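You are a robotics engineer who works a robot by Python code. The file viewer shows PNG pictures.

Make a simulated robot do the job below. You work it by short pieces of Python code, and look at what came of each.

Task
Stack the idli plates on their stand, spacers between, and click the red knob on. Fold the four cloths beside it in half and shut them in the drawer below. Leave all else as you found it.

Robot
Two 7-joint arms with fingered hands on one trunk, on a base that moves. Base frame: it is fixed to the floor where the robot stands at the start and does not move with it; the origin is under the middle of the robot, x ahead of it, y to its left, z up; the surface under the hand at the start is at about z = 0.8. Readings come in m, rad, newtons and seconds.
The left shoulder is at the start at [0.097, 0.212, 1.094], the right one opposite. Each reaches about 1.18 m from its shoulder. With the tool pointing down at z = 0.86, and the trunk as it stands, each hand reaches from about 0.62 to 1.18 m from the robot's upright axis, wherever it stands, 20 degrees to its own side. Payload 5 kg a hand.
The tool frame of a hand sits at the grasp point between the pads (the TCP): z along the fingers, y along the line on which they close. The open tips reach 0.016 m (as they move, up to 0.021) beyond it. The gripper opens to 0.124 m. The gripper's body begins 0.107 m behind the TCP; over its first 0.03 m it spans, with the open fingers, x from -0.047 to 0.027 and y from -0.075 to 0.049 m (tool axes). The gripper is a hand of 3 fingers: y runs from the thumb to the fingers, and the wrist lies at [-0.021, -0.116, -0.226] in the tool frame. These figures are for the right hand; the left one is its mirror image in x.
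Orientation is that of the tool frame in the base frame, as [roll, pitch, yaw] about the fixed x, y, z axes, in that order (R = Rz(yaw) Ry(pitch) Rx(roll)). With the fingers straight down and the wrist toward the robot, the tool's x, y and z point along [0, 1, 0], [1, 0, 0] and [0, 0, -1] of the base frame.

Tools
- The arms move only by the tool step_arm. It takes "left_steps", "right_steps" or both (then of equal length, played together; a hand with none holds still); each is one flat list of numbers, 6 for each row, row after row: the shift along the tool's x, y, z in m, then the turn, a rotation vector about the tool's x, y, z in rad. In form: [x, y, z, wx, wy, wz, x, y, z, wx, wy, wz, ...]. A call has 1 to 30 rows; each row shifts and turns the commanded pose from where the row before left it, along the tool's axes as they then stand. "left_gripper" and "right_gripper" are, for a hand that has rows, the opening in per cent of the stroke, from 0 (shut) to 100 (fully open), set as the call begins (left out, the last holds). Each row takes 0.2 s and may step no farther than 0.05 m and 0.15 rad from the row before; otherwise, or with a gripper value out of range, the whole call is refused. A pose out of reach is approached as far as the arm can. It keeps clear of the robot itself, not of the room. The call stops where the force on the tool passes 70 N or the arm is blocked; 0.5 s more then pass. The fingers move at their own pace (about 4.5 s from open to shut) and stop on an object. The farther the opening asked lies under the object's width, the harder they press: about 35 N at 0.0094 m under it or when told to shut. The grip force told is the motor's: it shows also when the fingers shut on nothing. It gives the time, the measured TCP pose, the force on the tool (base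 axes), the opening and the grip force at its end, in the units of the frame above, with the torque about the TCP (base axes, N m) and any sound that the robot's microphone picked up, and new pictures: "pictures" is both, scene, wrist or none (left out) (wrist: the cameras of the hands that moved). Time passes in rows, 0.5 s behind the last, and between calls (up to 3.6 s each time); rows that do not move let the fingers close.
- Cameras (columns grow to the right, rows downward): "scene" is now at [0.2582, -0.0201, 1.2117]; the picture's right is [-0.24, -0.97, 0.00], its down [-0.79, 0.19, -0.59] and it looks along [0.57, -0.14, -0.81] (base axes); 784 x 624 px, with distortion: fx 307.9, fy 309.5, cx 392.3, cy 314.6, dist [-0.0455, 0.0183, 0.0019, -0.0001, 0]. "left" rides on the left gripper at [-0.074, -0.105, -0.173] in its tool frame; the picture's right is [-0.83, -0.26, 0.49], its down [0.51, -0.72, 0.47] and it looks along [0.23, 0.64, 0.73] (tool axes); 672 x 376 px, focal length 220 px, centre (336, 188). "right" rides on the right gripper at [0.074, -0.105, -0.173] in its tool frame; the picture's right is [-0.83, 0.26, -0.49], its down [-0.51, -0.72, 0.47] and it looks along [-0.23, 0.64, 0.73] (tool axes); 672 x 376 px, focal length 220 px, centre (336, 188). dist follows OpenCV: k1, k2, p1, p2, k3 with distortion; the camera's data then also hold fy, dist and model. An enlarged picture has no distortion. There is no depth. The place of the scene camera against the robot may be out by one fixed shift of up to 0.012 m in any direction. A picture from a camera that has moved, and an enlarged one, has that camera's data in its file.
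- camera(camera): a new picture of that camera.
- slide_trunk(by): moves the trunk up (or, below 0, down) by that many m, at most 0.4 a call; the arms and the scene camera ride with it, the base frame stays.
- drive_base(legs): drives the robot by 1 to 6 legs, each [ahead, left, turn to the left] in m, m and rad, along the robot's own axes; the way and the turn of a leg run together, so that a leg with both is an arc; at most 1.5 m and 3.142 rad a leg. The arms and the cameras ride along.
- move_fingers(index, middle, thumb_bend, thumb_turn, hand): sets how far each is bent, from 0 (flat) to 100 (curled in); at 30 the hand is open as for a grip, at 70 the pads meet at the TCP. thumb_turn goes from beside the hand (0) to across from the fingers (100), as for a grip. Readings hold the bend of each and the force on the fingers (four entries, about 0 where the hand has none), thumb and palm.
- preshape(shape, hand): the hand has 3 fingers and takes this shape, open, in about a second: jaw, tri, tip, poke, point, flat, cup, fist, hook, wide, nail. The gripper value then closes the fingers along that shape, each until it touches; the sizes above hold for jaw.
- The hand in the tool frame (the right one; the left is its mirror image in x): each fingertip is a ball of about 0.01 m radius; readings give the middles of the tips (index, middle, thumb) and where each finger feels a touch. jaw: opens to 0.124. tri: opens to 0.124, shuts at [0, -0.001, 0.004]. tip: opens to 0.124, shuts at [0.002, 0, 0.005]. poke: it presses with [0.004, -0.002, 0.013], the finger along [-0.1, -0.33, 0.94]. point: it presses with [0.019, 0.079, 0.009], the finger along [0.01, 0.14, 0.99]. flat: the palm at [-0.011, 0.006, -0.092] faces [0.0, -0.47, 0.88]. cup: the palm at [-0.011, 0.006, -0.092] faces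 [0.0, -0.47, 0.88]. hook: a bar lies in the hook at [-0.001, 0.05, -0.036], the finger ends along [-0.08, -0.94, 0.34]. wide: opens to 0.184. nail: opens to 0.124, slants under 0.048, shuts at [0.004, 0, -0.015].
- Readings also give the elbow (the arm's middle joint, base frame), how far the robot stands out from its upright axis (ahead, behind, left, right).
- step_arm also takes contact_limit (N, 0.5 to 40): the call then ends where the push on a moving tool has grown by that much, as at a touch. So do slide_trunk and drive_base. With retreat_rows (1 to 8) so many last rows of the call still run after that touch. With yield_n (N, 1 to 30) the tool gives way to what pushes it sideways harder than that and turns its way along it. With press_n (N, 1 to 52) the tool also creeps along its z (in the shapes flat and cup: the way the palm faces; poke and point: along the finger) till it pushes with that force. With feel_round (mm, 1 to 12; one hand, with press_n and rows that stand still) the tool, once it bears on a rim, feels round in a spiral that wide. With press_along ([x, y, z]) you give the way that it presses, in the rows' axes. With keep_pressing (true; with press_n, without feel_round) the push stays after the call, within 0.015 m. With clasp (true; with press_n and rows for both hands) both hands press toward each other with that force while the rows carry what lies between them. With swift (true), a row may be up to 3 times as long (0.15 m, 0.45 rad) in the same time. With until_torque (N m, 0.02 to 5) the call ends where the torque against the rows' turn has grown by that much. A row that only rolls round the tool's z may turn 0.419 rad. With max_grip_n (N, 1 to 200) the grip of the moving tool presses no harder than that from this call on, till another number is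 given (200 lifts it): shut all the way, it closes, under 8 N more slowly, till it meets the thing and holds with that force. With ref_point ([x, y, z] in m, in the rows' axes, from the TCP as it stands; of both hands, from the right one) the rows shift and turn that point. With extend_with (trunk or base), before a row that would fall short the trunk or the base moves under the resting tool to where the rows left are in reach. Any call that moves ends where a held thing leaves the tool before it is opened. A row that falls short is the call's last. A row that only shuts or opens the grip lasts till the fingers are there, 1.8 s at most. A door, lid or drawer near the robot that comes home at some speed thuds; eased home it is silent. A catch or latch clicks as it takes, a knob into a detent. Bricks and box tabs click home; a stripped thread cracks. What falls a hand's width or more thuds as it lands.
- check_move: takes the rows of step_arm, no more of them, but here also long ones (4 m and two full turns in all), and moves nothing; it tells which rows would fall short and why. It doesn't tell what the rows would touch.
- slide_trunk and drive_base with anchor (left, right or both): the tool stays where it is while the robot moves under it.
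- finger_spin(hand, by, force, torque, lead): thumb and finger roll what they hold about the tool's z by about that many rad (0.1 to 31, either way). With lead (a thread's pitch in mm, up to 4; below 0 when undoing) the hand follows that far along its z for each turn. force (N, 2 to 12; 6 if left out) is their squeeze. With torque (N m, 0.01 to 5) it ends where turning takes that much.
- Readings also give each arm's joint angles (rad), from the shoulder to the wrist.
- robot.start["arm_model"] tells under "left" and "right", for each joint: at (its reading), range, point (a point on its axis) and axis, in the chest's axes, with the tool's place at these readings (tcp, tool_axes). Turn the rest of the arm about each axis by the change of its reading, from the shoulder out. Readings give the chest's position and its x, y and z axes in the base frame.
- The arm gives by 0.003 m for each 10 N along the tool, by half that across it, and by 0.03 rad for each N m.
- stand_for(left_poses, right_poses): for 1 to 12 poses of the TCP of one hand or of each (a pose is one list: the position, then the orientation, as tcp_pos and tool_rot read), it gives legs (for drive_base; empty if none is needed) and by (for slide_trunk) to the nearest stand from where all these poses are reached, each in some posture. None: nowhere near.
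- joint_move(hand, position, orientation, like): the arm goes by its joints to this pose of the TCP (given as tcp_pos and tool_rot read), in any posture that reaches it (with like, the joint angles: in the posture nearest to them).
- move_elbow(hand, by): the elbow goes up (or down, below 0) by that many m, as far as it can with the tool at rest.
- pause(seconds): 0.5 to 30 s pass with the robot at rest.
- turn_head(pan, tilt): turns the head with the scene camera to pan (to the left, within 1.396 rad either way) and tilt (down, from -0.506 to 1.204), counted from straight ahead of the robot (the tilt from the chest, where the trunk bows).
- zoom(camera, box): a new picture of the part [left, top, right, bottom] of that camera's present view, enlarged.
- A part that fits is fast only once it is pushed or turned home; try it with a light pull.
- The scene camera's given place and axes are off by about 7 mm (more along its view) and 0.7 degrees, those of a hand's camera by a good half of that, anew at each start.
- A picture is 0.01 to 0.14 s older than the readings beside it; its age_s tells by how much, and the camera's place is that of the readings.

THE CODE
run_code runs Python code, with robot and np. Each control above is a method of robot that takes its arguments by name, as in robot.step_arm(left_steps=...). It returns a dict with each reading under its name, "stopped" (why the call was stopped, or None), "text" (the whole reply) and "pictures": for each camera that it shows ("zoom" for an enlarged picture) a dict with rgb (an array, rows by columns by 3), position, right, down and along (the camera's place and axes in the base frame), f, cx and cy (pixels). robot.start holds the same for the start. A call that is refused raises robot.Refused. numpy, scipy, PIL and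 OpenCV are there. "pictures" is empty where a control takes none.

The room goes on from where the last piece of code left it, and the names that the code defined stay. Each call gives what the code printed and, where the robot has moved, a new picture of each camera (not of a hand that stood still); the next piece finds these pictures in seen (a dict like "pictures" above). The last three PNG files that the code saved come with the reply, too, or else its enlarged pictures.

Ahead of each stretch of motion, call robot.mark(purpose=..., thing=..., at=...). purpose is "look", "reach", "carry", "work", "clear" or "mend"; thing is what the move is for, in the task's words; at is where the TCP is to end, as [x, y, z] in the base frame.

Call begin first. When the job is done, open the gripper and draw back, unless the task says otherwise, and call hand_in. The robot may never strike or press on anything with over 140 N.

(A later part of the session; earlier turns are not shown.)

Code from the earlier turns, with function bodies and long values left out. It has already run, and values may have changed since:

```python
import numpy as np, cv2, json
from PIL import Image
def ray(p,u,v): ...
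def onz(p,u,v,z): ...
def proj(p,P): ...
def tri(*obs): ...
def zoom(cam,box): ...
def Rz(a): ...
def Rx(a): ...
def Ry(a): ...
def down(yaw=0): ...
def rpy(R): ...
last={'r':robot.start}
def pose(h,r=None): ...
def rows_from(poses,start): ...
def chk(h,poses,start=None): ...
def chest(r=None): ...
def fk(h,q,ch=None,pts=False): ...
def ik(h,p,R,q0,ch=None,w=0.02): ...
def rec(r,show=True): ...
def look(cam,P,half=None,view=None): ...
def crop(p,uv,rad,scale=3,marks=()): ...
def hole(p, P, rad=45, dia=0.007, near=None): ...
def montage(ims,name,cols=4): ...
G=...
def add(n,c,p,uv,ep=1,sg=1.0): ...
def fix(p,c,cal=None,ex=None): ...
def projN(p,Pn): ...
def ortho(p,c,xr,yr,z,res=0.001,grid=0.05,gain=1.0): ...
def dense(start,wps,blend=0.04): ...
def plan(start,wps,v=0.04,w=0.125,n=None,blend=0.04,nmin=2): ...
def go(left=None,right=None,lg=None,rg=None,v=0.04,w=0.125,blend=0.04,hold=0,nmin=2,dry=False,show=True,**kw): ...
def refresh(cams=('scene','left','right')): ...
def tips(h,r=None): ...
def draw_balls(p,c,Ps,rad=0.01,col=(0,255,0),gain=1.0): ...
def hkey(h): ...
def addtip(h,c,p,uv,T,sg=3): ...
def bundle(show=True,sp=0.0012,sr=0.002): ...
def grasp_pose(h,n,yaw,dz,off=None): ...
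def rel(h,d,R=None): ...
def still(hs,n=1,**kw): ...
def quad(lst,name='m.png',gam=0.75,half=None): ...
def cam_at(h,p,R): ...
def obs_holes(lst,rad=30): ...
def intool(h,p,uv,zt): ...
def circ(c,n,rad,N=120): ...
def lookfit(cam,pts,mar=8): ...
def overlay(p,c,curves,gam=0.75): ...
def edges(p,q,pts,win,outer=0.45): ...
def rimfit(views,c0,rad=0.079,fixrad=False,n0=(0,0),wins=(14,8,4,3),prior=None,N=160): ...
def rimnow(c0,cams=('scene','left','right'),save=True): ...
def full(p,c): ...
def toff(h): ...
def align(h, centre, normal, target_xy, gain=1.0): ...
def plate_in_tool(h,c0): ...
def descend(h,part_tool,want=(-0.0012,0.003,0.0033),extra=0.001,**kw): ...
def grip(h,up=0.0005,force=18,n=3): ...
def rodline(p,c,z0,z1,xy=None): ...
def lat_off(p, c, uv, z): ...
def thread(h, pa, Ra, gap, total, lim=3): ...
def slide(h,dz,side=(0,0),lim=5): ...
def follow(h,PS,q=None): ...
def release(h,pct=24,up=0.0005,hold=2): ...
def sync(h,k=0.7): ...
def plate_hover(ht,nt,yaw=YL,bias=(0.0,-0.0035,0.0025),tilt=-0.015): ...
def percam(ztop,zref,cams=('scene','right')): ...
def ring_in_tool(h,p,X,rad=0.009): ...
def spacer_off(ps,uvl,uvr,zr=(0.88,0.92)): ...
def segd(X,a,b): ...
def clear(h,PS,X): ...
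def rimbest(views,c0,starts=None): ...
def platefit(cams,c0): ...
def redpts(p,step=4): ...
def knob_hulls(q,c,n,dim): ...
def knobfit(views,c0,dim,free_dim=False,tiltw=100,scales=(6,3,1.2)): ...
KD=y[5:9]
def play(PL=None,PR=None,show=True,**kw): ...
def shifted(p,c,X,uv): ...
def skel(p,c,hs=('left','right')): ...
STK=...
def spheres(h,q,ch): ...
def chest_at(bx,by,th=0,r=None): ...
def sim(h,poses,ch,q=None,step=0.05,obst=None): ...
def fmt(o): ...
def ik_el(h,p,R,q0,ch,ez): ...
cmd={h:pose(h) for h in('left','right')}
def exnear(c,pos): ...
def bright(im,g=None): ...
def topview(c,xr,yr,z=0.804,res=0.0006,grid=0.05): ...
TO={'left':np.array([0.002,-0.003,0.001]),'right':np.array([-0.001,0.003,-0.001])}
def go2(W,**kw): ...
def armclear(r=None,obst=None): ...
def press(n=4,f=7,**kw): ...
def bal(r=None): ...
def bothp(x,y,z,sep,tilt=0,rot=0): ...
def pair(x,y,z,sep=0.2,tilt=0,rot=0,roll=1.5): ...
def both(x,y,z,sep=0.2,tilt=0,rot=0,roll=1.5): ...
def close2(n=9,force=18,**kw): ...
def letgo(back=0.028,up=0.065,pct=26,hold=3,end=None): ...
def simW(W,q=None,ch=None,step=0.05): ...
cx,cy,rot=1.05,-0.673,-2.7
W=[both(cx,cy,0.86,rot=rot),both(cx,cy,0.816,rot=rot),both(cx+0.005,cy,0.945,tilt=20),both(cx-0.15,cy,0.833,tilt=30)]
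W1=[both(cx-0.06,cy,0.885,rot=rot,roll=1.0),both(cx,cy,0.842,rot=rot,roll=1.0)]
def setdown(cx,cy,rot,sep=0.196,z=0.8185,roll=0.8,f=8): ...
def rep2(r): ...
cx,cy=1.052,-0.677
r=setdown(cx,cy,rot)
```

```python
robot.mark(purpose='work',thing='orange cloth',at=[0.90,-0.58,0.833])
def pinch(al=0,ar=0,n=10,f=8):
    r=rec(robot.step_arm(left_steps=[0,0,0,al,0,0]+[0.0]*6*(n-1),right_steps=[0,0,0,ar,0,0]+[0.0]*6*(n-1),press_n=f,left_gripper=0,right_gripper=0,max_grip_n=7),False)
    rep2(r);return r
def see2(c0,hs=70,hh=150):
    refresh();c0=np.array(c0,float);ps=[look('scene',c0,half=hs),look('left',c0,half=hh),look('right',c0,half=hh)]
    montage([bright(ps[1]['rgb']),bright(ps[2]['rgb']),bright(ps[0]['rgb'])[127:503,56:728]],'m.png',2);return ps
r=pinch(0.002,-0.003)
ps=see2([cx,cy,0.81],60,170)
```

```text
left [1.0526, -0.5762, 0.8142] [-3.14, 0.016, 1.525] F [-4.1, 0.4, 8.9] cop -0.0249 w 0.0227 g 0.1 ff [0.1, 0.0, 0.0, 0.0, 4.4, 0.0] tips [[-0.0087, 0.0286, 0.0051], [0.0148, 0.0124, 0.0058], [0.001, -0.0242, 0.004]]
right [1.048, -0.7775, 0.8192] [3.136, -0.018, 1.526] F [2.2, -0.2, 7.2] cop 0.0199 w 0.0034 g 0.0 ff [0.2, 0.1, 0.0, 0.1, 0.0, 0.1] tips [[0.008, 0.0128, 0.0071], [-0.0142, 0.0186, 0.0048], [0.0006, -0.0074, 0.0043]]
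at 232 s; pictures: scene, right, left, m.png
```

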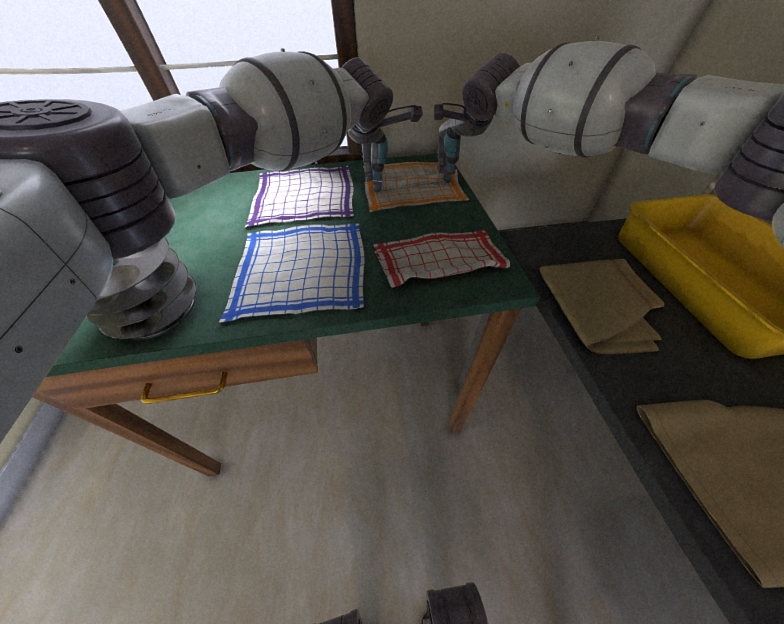

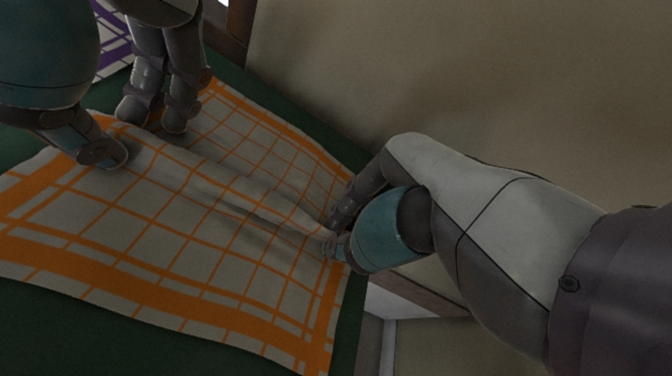

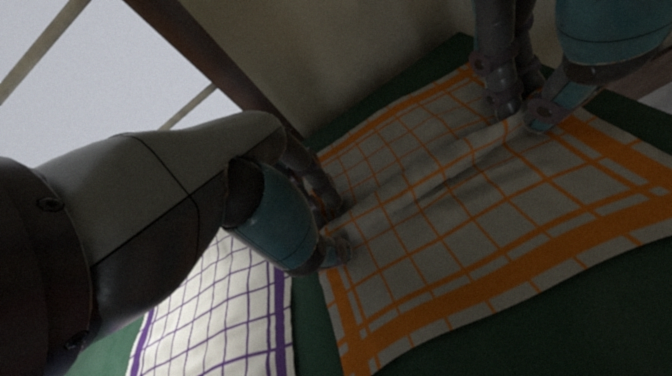

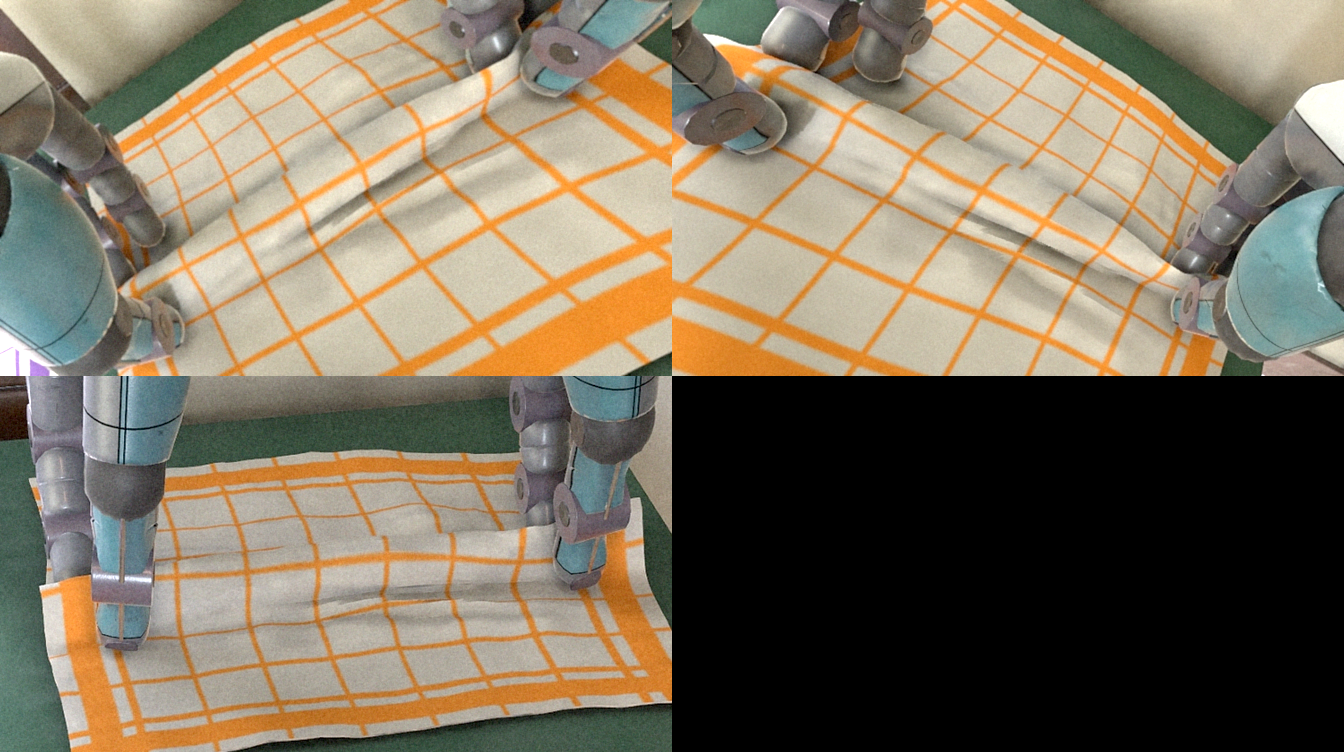

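```python
r=close2(6,18,press_n=3)
ps=see2([cx,cy,0.81],60,170)
```

```text
left [1.0551, -0.5755, 0.8126] [1.0, -0.2, 4.2] w 0.0104 g 18.5 [[-0.0083, 0.017, 0.0032], [0.0148, 0.0074, 0.0044], [-0.0022, -0.003, 0.0007]]
right [1.0482, -0.7771, 0.8196] [0.9, 1.9, 2.8] w 0.0 g 17.7 [[0.0079, 0.012, 0.0065], [-0.0151, 0.0119, 0.0032], [-0.0024, -0.0035, 0.0024]]
at 234 s; pictures: scene, left, m.png
```

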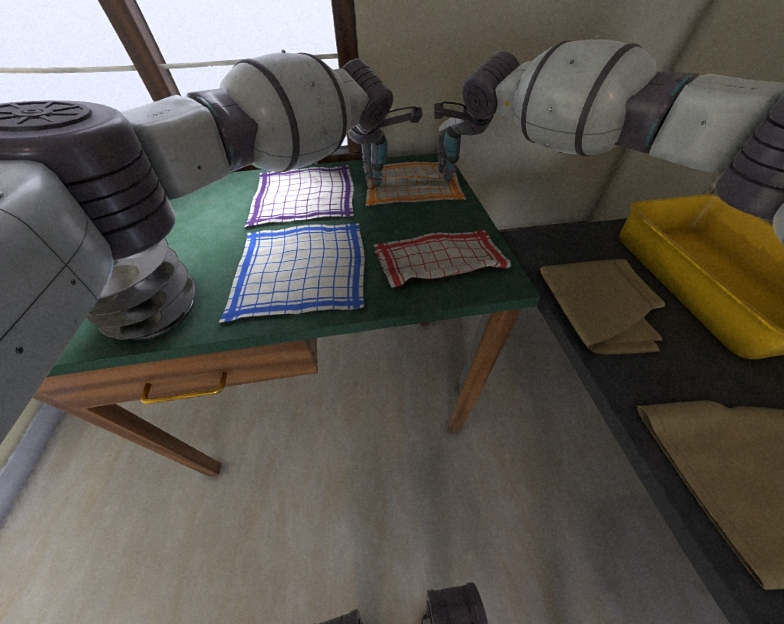

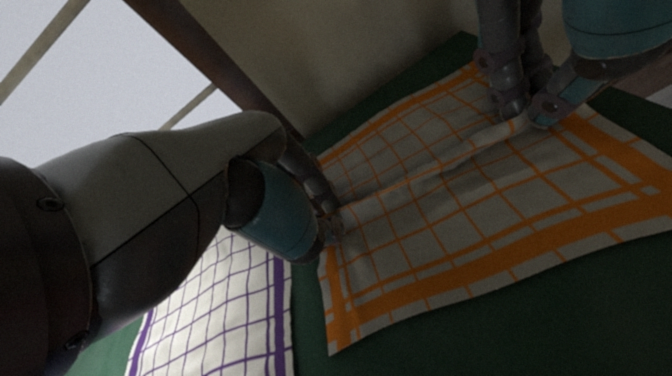

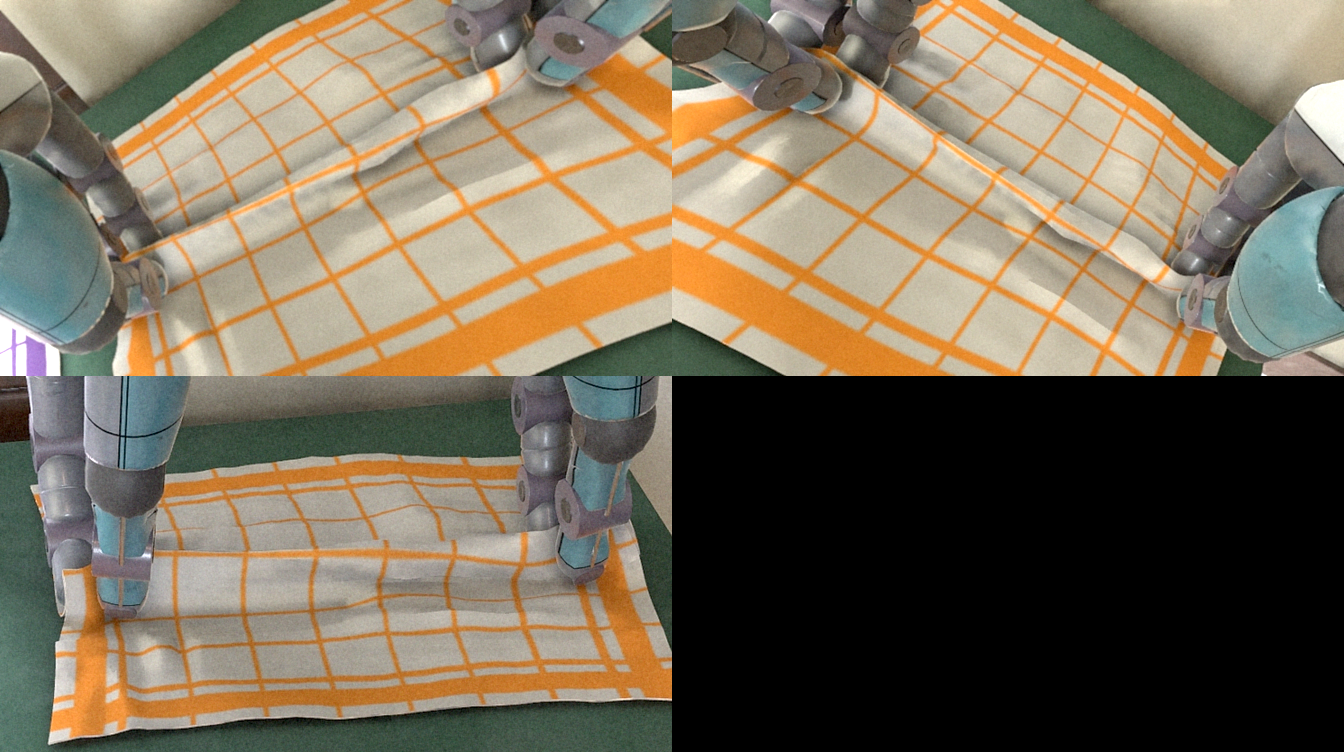

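```python
def unpress():
    for h in('left','right'):
        p,R=pose(h);cmd[h]=(p-[0,0,max(last['r'][h+'_force'][2],0)*0.0004],R)
def sepnow():
    return np.linalg.norm((pose('left')[0]+TO['left']-pose('right')[0]-TO['right'])[:2])
unpress();S_=sepnow()-0.002;print(S_)
yc=-0.67
W=[both(cx+0.003,cy,0.87,S_,6,rot,1.2),both(1.06,yc,0.942,S_,20,0,1.5)]
W2=[both(1.005,yc,0.897,S_,23,0,1.5),both(0.955,yc,0.865,S_,25,0,1.5),both(0.905,yc,0.831,S_,26,0,1.5)]
simW(W+W2)
r=go2(W,v=0.02);sync('left');sync('right')
ps=see2([1.06,yc,0.88],60,170)
```

```text
0.19385037656333468
left c0.11 e0.000 m0.54(j2) el[ 0.62 -0.22  1.1 ] | c0.12 e0.000 m0.61(j2) el[ 0.61 -0.18  1.13] | c0.10 e0.000 m0.69(j2) el[ 0.61 -0.15  1.1 ] | c0.08 e0.000 m0.73(j2) el[ 0.6  -0.13  1.08] | c0.07 e0.000 m0.68(j6) el[ 0.6  -0.12  1.06]
right c0.52 e0.000 m0.60(j7) el[ 0.51 -0.98  1.1 ] | c0.52 e0.000 m0.64(j5) el[ 0.49 -1.01  1.1 ] | c0.49 e0.000 m0.42(j5) el[ 0.45 -1.05  1.08] | c0.47 e0.000 m0.25(j5) el[ 0.41 -1.07  1.06] | c0.47 e0.000 m0.10(j5) el[ 0.38 -1.09  1.04]
t 236.0 stopped: None
left [1.0584, -0.5701, 0.9392] [2.795, 0.028, 1.561] F [-0.4, -0.2, -0.1] M [0.01, 0.0, 0.02] w 0.0042 g 17.9 ff [0.0, 0.0, 0.0, 0.1, 0.0, 0.0]
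right [1.0608, -0.7707, 0.9412] [2.792, -0.024, 1.574] F [-0.2, 0.1, -0.2] M [0.0, -0.03, 0.0] w 0.0 g 17.8 ff [0.0, 0.1, 0.1, 0.1, 0.0, 0.0]
{"left joints allow a turn about the tool's z of": [1.745, -1.396], "right joints allow a turn about the tool's z of": [2.443, -0.349], 'robot x, y, heading': [0.043, -0.4643, 0.004], 'chest position': [0.1239, -0.4651, 1.1056]}
  left rows 9 err [ 0.0004 -0.     -0.0018] [-0.0034  0.0026 -0.0009] q [2.285, 0.213, -1.679, 1.248, 0.747, -1.063, 1.314] elbow [0.613, -0.185, 1.1318]
  right rows 9 err [-0.0002 -0.0008 -0.0018] [-0.0006 -0.0004 -0.0058] q [2.225, 0.846, -1.578, 1.424, -2.229, 0.794, -2.271] elbow [0.486, -1.01, 1.1041]
at 237 s; pictures: scene, right, left, m.png
```

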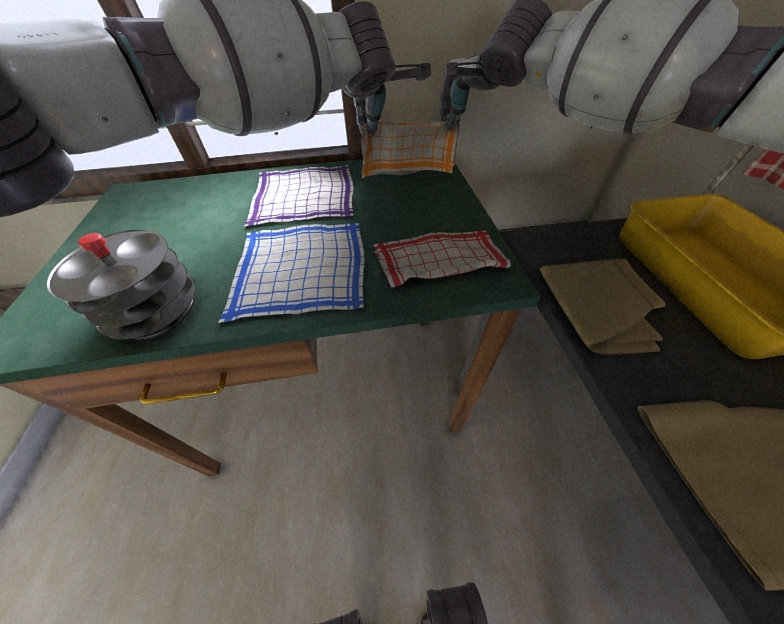

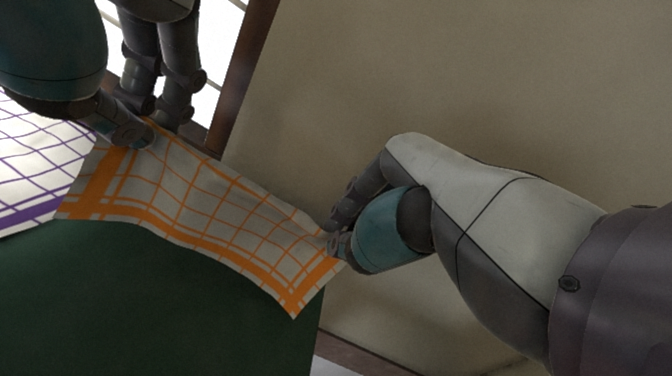

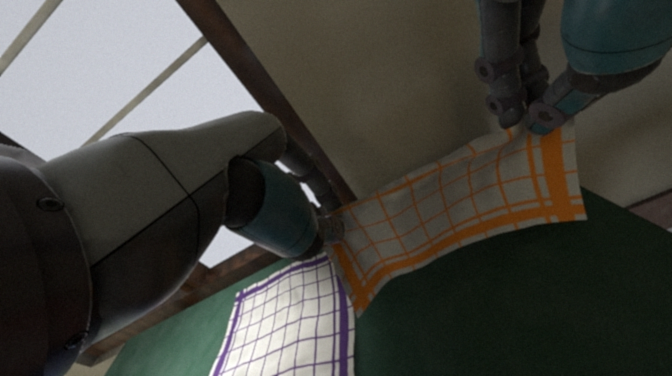

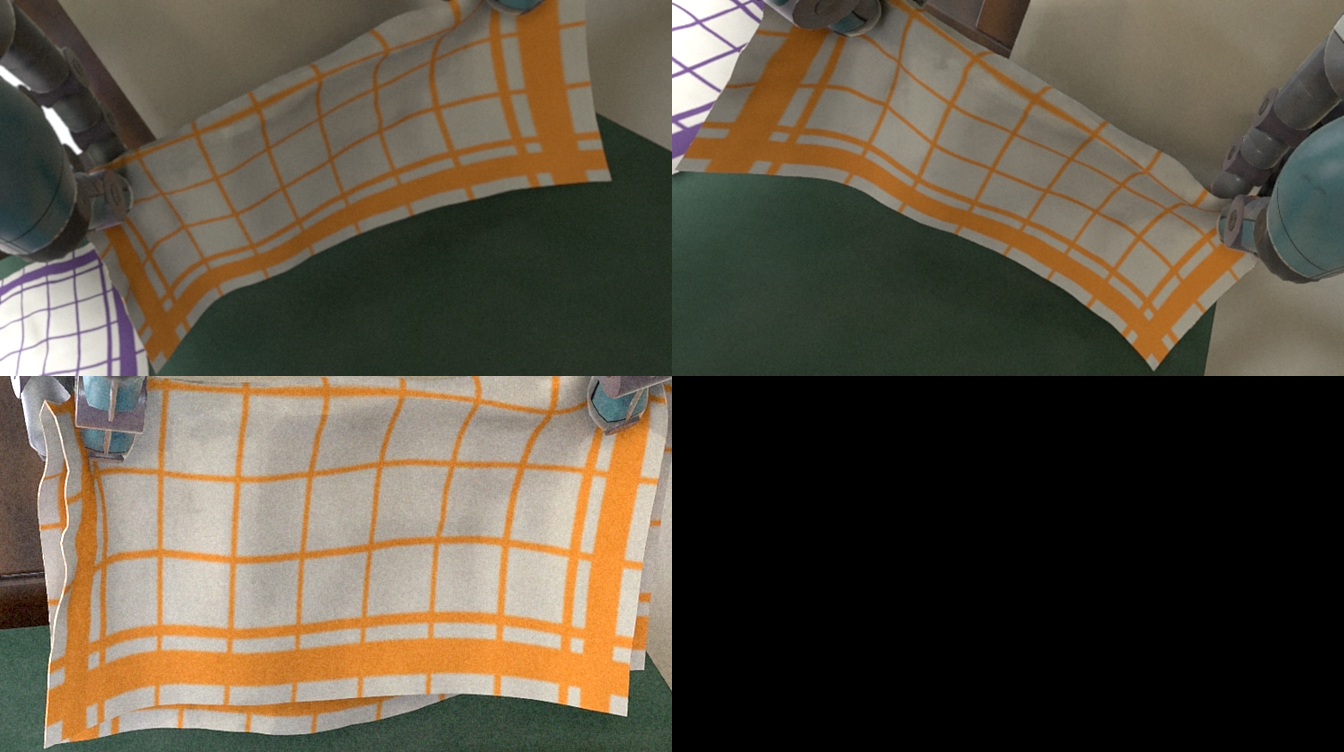

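```python
qs,ql,qr=full(ps[0],'scene'),full(ps[1],'left'),full(ps[2],'right')
print('near right',tri((ql,610,181),(qr,481,370),(qs,627+56,716-376+127)))
print('near left',tri((qr,0,171),(qs,45+56,747-376+127)))
print('mid hem',tri((ql,351,229),(qr,1007-672,252),(qs,360+56,699-376+127)))
```

```text
near right (array([ 1.036 , -0.7798,  0.824 ]), [0.0012, 0.0016, 0.0006])
near left (array([ 1.0257, -0.5432,  0.8415]), [0.0006, 0.0006])
mid hem (array([ 1.0645, -0.6743,  0.8279]), [0.0028, 0.0022, 0.0009])
at 237 s; pictures: none, as the robot has not moved
```

```python
W2=[both(1.058,yc,0.925,S_,33,0,1.5),both(1.0,yc,0.892,S_,33,0,1.5),both(0.953,yc,0.865,S_,29,0,1.5),both(0.905,yc,0.831,S_,26,0,1.5)]
go2(W2,dry=True,v=0.018,blend=0.015)
r=go2(W2,v=0.018,blend=0.015);print(armclear())
ps=see2([0.95,yc,0.81],70,170)
```

```text
14 ['every row is in reach', 'left fingertips at the last pose, as now bent (base frame): [[0.919, -0.579, 0.835], [0.909, -0.554, 0.827], [0.901, -0.573, 0.829]]']
t 240.3 stopped: None
left [0.9026, -0.5695, 0.8308] [2.689, 0.024, 1.557] F [-0.1, -0.4, 0.1] M [-0.02, 0.04, -0.01] w 0.0042 g 17.9 ff [0.0, 0.0, 0.0, 0.0, 0.0, 0.0]
right [0.9064, -0.7702, 0.8312] [2.69, -0.022, 1.585] F [0.1, 1.3, -0.2] M [-0.1, 0.0, -0.1] w 0.0 g 18.2 ff [0.0, 0.1, 0.0, 0.1, 0.0, 0.0]
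{"left joints allow a turn about the tool's z of": [1.396, -1.745], "right joints allow a turn about the tool's z of": [6.109, -0.698], 'robot x, y, heading': [0.043, -0.4643, 0.004], 'chest position': [0.1238, -0.4649, 1.1053]}
  left rows 14 err [-0.0004  0.0006  0.0008] [-0.0005  0.0013 -0.0023] q [2.173, 0.349, -1.78, 1.765, 0.375, -1.321, 1.707] elbow [0.6001, -0.1209, 1.0759]
  right rows 14 err [ 0.0004 -0.0003 -0.0008] [-0.0016  0.0023  0.0028] q [1.974, 1.122, -1.538, 1.923, -2.752, 0.824, -1.838] elbow [0.377, -1.091, 1.0419]
{'left': np.float64(0.079), 'right': np.float64(0.467)}
at 240 s; pictures: scene, right, left, m.png
```

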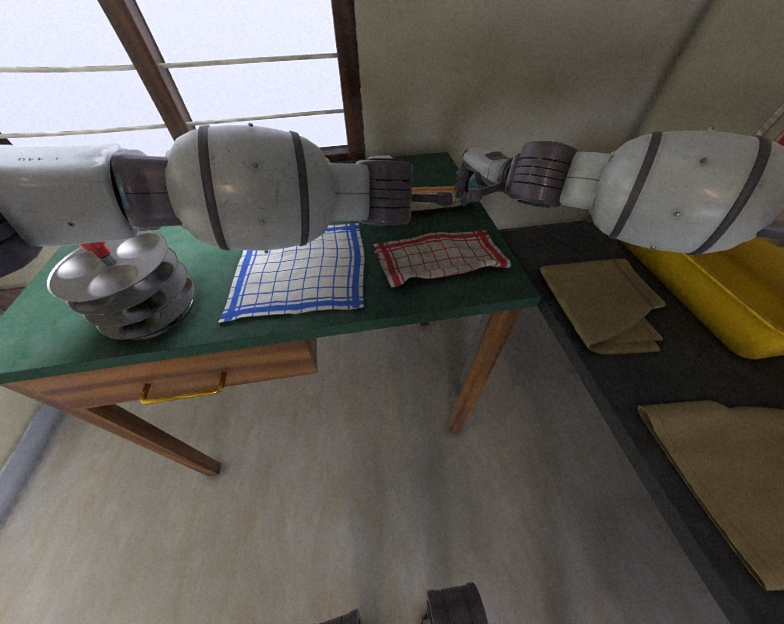

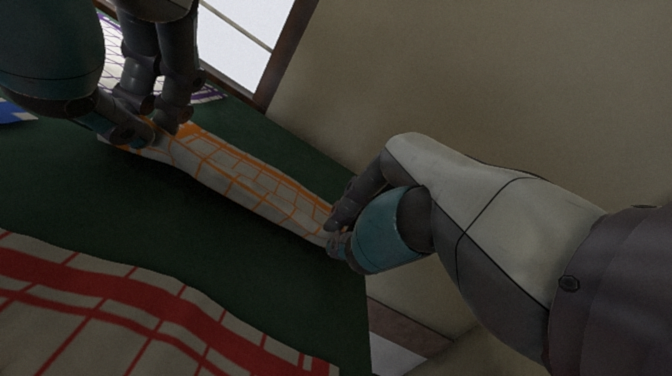

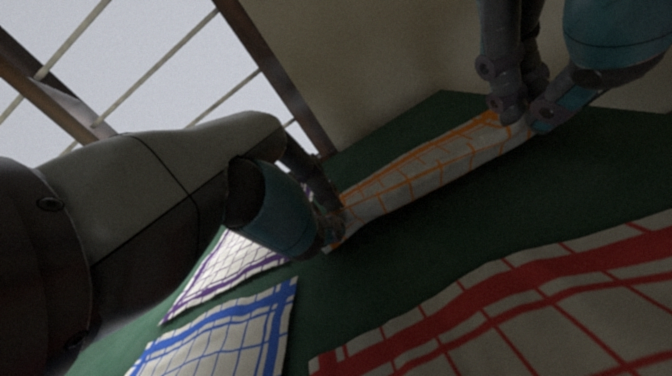

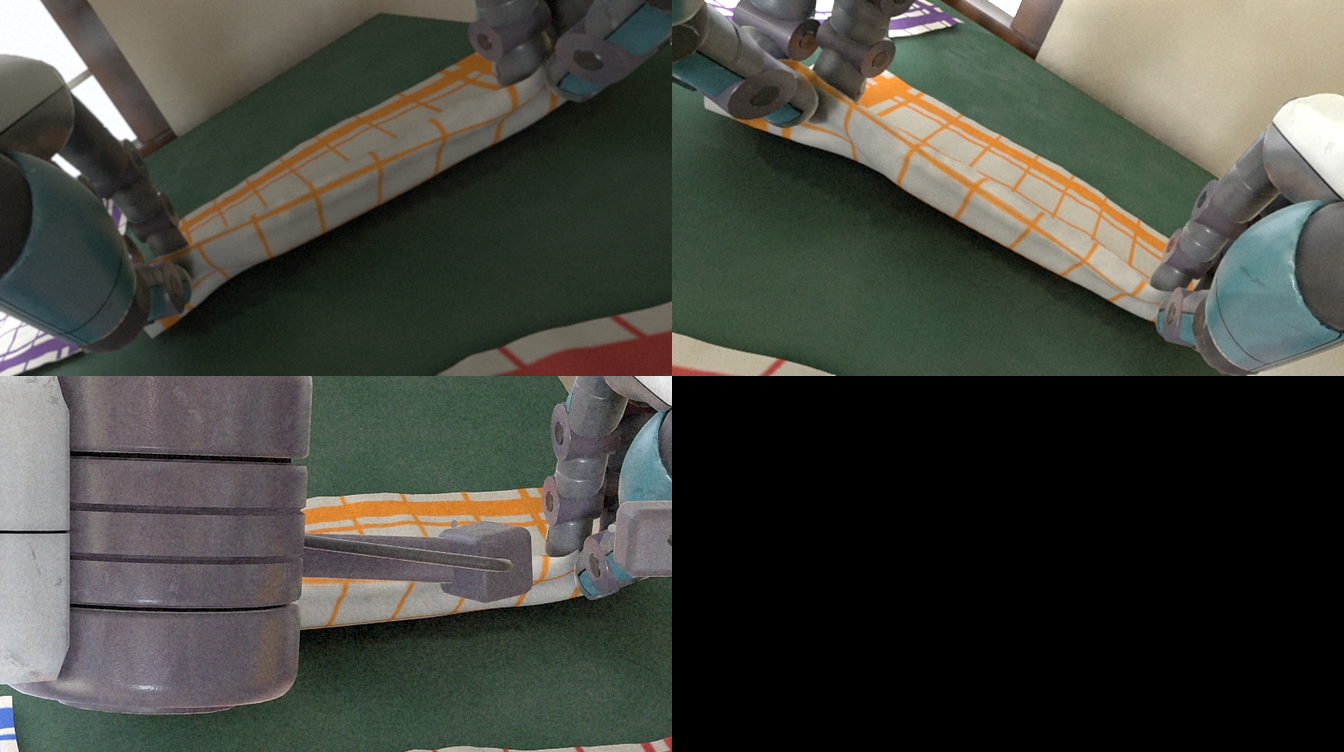

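```python
X0=pose('left')[0]+[0,0.015,-0.015]
pb_=look('left',X0,half=60);pc_=look('right',X0,half=60)
montage([bright(pb_['rgb']),bright(pc_['rgb'])],'m.png',2)
print(tri((full(ps[1],'left'),146,330),(full(ps[2],'right'),705-672,105)))
```

```text
(array([ 0.8976, -0.5555,  0.8138]), [0.0025, 0.0025])
at 240 s; pictures: m.png
```

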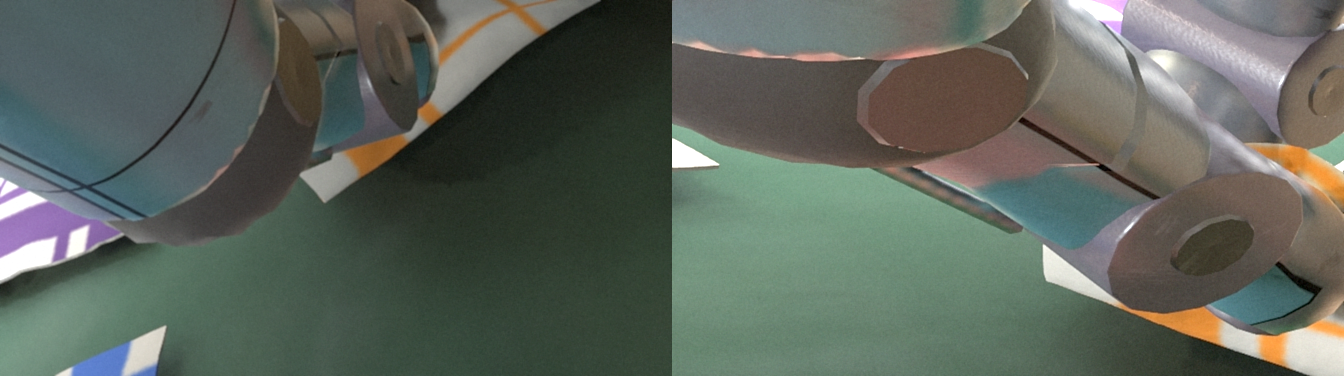

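```python
robot.mark(purpose='clear',thing='orange cloth',at=[0.87,-0.53,0.92])
r=letgo(end=both(0.87,-0.63,0.92,0.196,8,0,1.0));sync('left');sync('right');print(armclear())
ps=see2([0.95,yc,0.81],70,150)
Image.fromarray(topview('scene',(0.62,0.95),(-0.55,-0.22),z=0.803,res=0.00066)).save('b.png')
```

```text
t 243.2 stopped: None
left [0.8681, -0.529, 0.9192] [2.998, 0.023, 1.568] F [-0.2, 0.2, 0.0] M [-0.04, -0.02, -0.01] w 0.0333 g 0.0 ff [0.0, 0.0, 0.0, 0.0, 0.1, 0.0]
right [0.8709, -0.7318, 0.9206] [3.0, -0.017, 1.576] F [-0.5, 0.3, 0.1] M [-0.05, -0.06, -0.04] w 0.0316 g 0.0 ff [0.0, 0.0, 0.0, 0.0, 0.1, 0.0]
{"left joints allow a turn about the tool's z of": [3.84, -1.92], "right joints allow a turn about the tool's z of": [5.411, -0.524], 'robot x, y, heading': [0.0429, -0.4644, 0.004], 'chest position': [0.1238, -0.4648, 1.1066]}
  left err [0.0001 0.     0.0002] [-0.0057 -0.0039 -0.0003] q [2.295, 0.436, -1.63, 1.784, 0.88, -1.363, 1.442] elbow [0.5849, -0.081, 1.1381]
  right err [-0.0001 -0.0008 -0.0004] [-0.0003 -0.0019  0.0027] q [2.222, 1.045, -1.536, 1.911, -2.169, 1.124, -2.138] elbow [0.4129, -1.0719, 1.1029]
{'left': np.float64(0.141), 'right': np.float64(0.454)}
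at 243 s; pictures: scene, right, left, m.png, b.png
```

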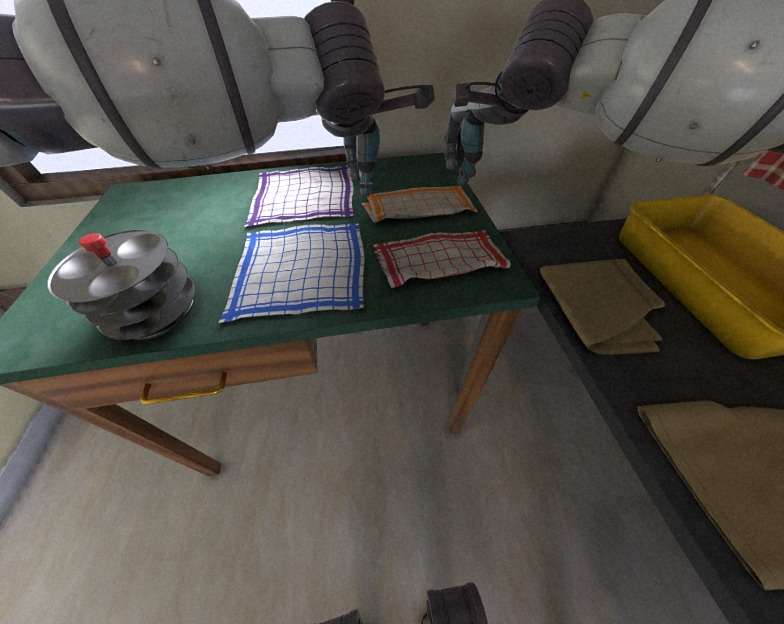

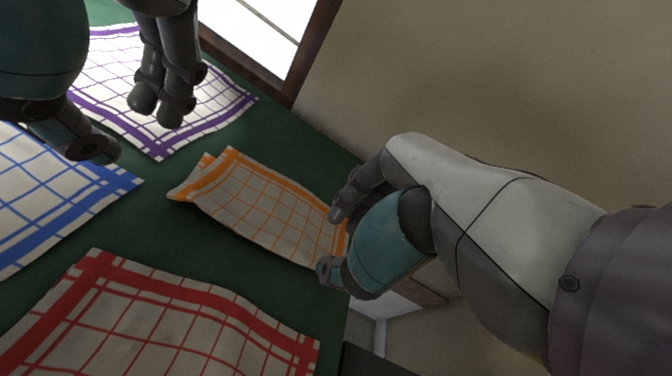

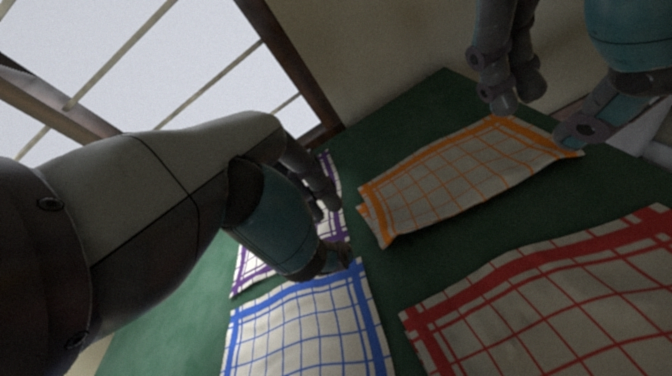

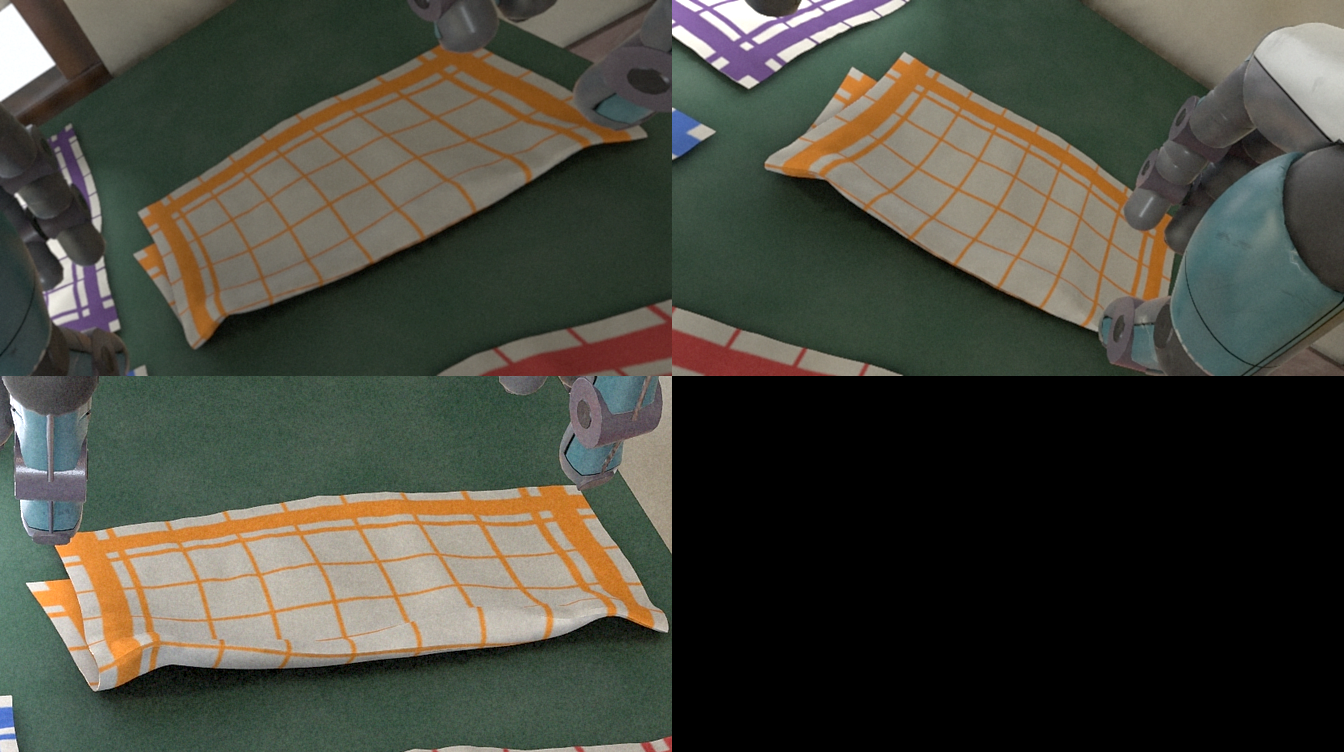

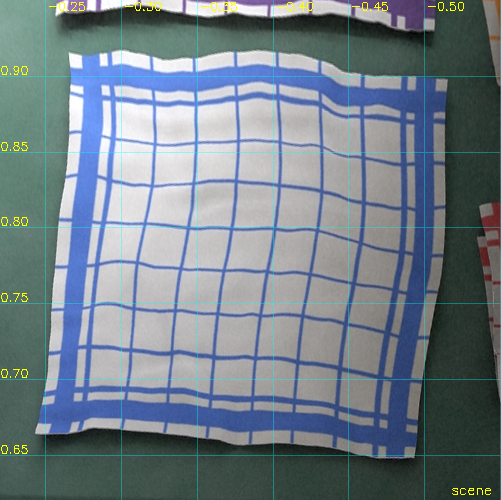

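```python
cx,cy,rot=0.7845,-0.380,-4.4;yc=-0.395
W=[both(cx+0.01,cy-0.05,0.89,0.196,2,rot,1),both(cx,cy,0.816,0.196,0,rot,1),both(0.85,yc,0.942,0.194,28),both(0.80,yc,0.892,0.194,30),both(0.765,yc,0.865,0.194,27),both(0.725,yc,0.831,0.194,24)]
simW(W,step=0.04);go2(W,dry=True,v=0.04)
```

```text
left c0.10 e0.000 m0.47(j4) el[0.47 0.1  1.12] | c0.03 e0.000 m0.46(j4) el[0.44 0.12 1.09] | c0.05 e0.000 m0.36(j4) el[0.43 0.12 1.1 ] | c0.06 e0.000 m0.24(j4) el[0.41 0.14 1.07] | c0.06 e0.000 m0.17(j4) el[0.41 0.14 1.06] | c0.05 e0.000 m0.11(j4) el[0.39 0.15 1.05]
right c0.26 e0.000 m0.46(j4) el[ 0.52 -0.97  1.1 ] | c0.18 e0.000 m0.50(j4) el[ 0.55 -0.93  1.07] | c0.20 e0.000 m0.16(j5) el[ 0.53 -0.95  1.1 ] | c0.22 e0.000 m0.00(j5) el[ 0.53 -0.96  1.07] | c0.22 e0.000 m0.01(j5) el[ 0.53 -0.96  1.06] | c0.23 e0.000 m0.00(j5) el[ 0.52 -0.96  1.04]
17 ['every row is in reach', 'left fingertips at the last pose, as now bent (base frame): [[0.748, -0.303, 0.837], [0.748, -0.279, 0.837], [0.699, -0.295, 0.818]]']
at 243 s; pictures: scene
```

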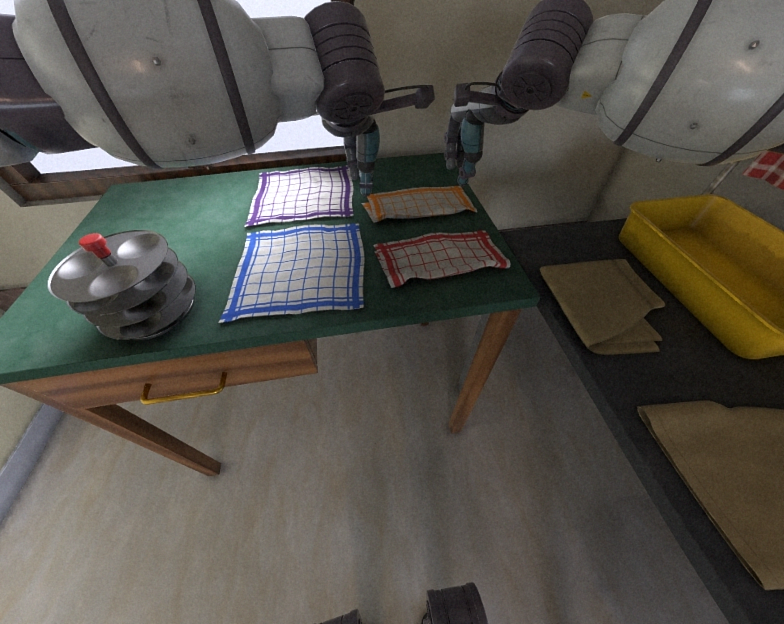

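```python
pk=look('scene',G['tip']+[0,0,0.005]);y=knobfit([('scene',pk)],np.r_[G['tip'][:2],0.9555],KD,tiltw=3000,scales=(12,4,1.5))
o,d=ray(full(pk,'scene'),*proj(full(pk,'scene'),y[:3]));K2=o+d*(0.9555-o[2])/d[2];print('knob now',K2)
assert abs(K2[1]+0.1233)<0.015
STK=STK+np.r_[(K2-G['tip'])[:2],0]
robot.mark(purpose='reach',thing='blue cloth',at=W[1][0][0].tolist())
r=go2([both(cx+0.01,cy-0.03,0.885,0.196,2,rot,1),both(cx,cy,0.845,0.196,0,rot,0.8)],lg=45,rg=45,v=0.028);sync('left');sync('right');print(armclear())
refresh();montage([topview(c,(0.62,0.95),(-0.55,-0.22),z=0.803,res=0.00066) for c in('left','right')]+[bright(look('scene',[0.72,-0.24,0.9],half=100)['rgb'])[:500]],'m.png',3)
```

```text
knob [ 0.7146 -0.1287  0.9616 -0.     -0.    ] 79 127
knob now [ 0.7245 -0.1203  0.9555]
t 246.3 stopped: None
left [0.7896, -0.2787, 0.8446] [-3.14, 0.015, 1.494] F [0.0, 0.2, 0.0] M [-0.03, 0.02, 0.0] w 0.0552 g 0.1 ff [0.1, 0.1, 0.1, 0.0, 0.1, 0.0]
right [0.7783, -0.481, 0.8449] [3.14, -0.014, 1.494] F [-0.2, -0.1, 0.1] M [0.01, -0.03, 0.01] w 0.0546 g 0.0 ff [0.1, 0.1, 0.1, 0.1, 0.0, 0.1]
{"left joints allow a turn about the tool's z of": [3.84, -2.094], "right joints allow a turn about the tool's z of": [5.061, -1.047], 'robot x, y, heading': [0.043, -0.4643, 0.004], 'chest position': [0.1238, -0.4648, 1.1068]}
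  left rows 13 err [-0.0004  0.0006  0.0006] [-0.0009  0.0017 -0.    ] q [2.243, 0.976, -1.688, 2.054, 0.988, -1.161, 1.147] elbow [0.4351, 0.1239, 1.1062]
  right rows 13 err [ 0.0003 -0.0003 -0.0011] [-0.0001 -0.0016 -0.    ] q [2.166, 0.625, -1.593, 2.021, -2.255, 1.484, -1.621] elbow [0.5509, -0.926, 1.0828]
{'left': np.float64(0.046), 'right': np.float64(0.198)}
at 246 s; pictures: scene, right, left
```

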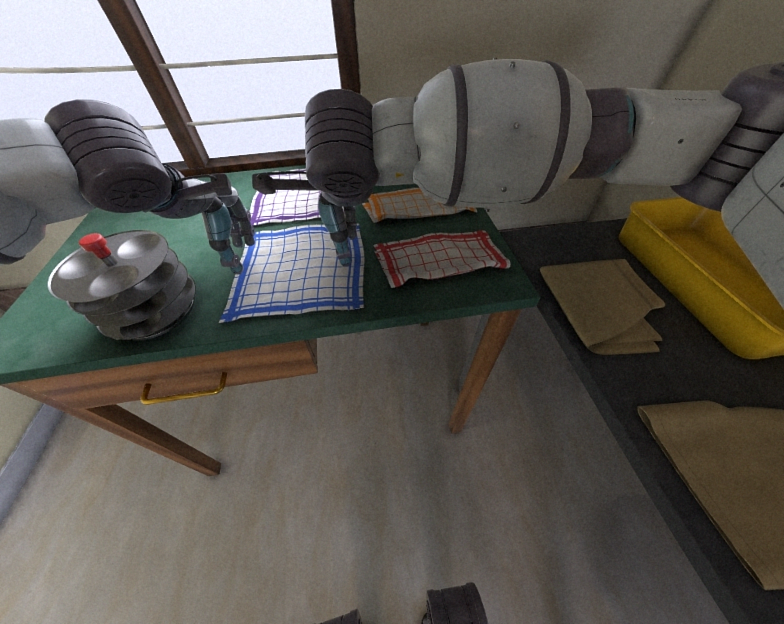

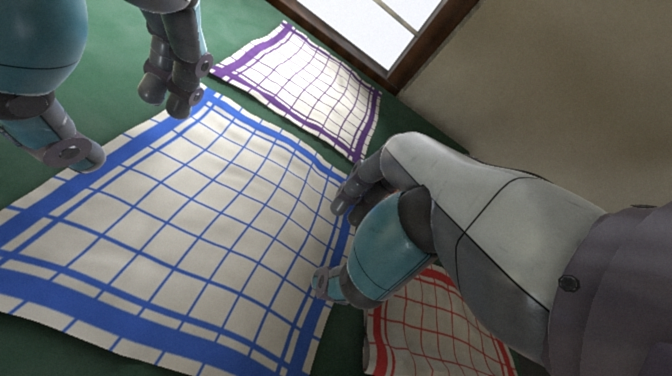

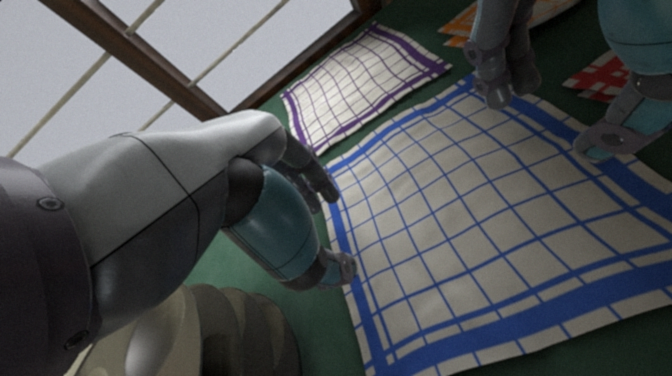

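```python
montage([topview(c,(0.62,0.95),(-0.55,-0.22),z=0.803,res=0.00066) for c in('left','right')],'m3.png',3)
r=setdown(cx,cy-0.002,rot);print(armclear())
```

```text
left [0.789, -0.282, 0.815] [-3.138, 0.016, 1.494] F [0.9, 0.7, 8.4] cop -0.0314 w 0.0552 g 0.1 ff [0.0, 0.0, 0.0, 0.0, 2.7, 0.0] tips [[-0.0089, 0.0366, 0.0053], [0.016, 0.0374, 0.0051], [-0.0006, -0.0378, 0.005]]
right [0.7778, -0.4826, 0.8171] [3.135, -0.014, 1.494] F [1.2, 0.1, 7.5] cop 0.0116 w 0.0554 g 0.0 ff [0.0, 0.0, 0.1, 0.1, 1.0, 0.1] tips [[0.0081, 0.0388, 0.005], [-0.0161, 0.037, 0.005], [0.0, -0.0372, 0.0032]]
{'left': np.float64(0.04), 'right': np.float64(0.189)}
at 249 s; pictures: scene, right, left, m3.png
```

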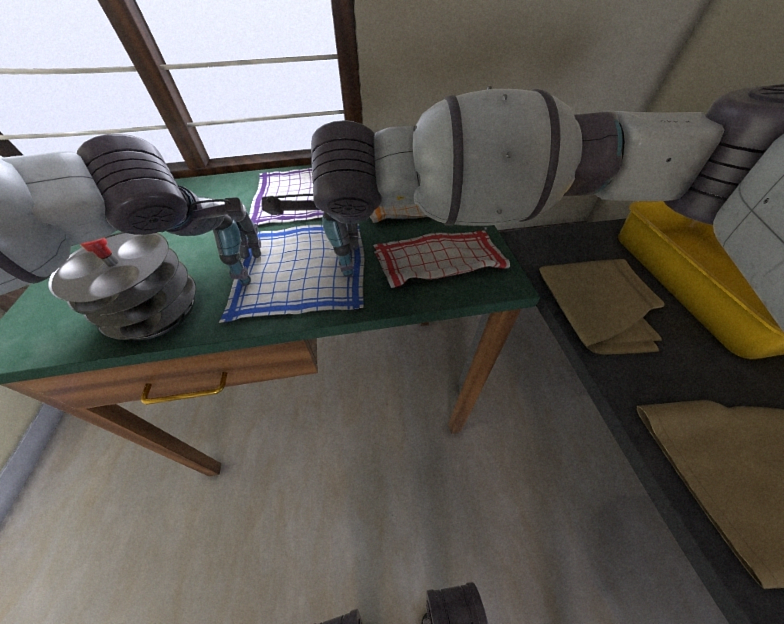

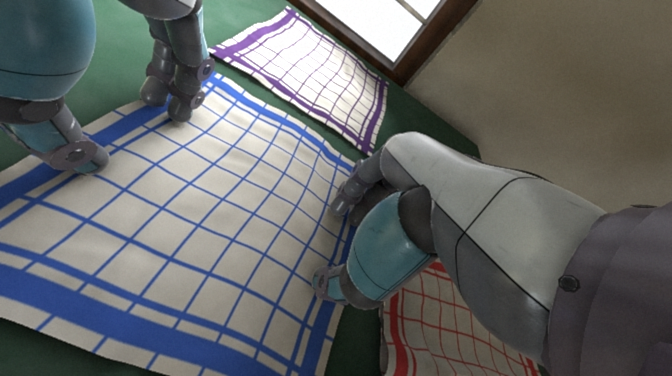

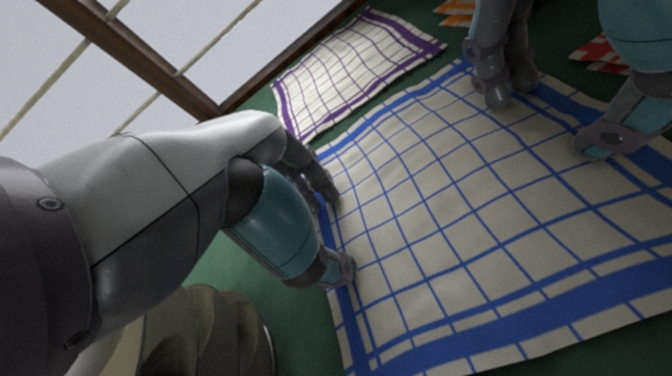

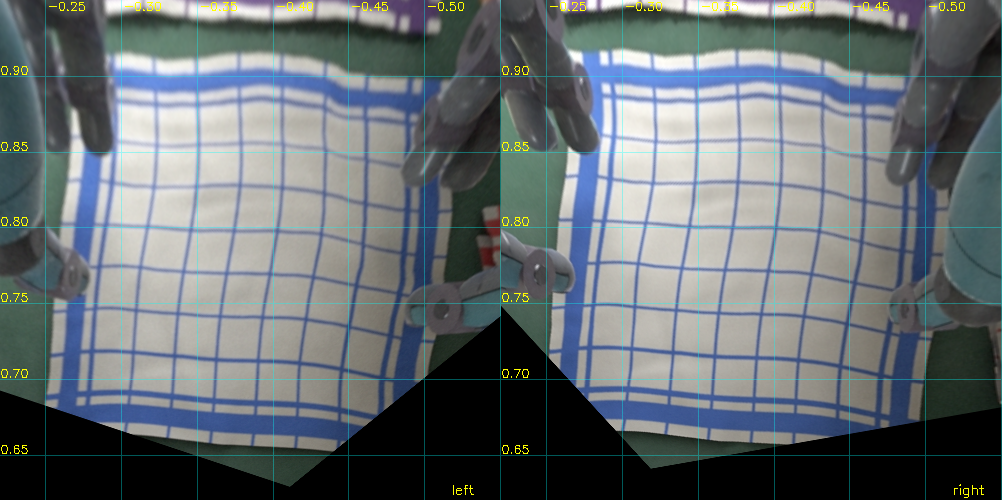

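```python
cx,cy,rot=0.7845,-0.382,-4.4
robot.mark(purpose='work',thing='blue cloth',at=[0.7845,-0.382,0.816])
r=pinch(0.006,-0.002)
ps=see2([cx,cy,0.81])
```

```text
left [0.7902, -0.2822, 0.8147] [-3.138, 0.012, 1.494] F [3.1, -0.4, 5.0] cop -0.0024 w 0.0193 g 7.3 ff [0.0, 0.0, 0.0, 0.0, 0.0, 0.0] tips [[-0.0086, 0.0107, 0.0045], [0.0157, 0.0155, 0.0047], [-0.0012, -0.0217, 0.003]]
right [0.7784, -0.482, 0.8182] [3.133, -0.017, 1.495] F [3.2, 0.3, 8.6] cop -0.0079 w 0.0 g 1.4 ff [0.1, 0.4, 0.0, 0.0, 4.0, 0.0] tips [[0.0089, 0.005, 0.0057], [-0.0161, 0.0049, 0.0066], [-0.0003, -0.0147, 0.0042]]
at 252 s; pictures: scene, right, left, m.png
```

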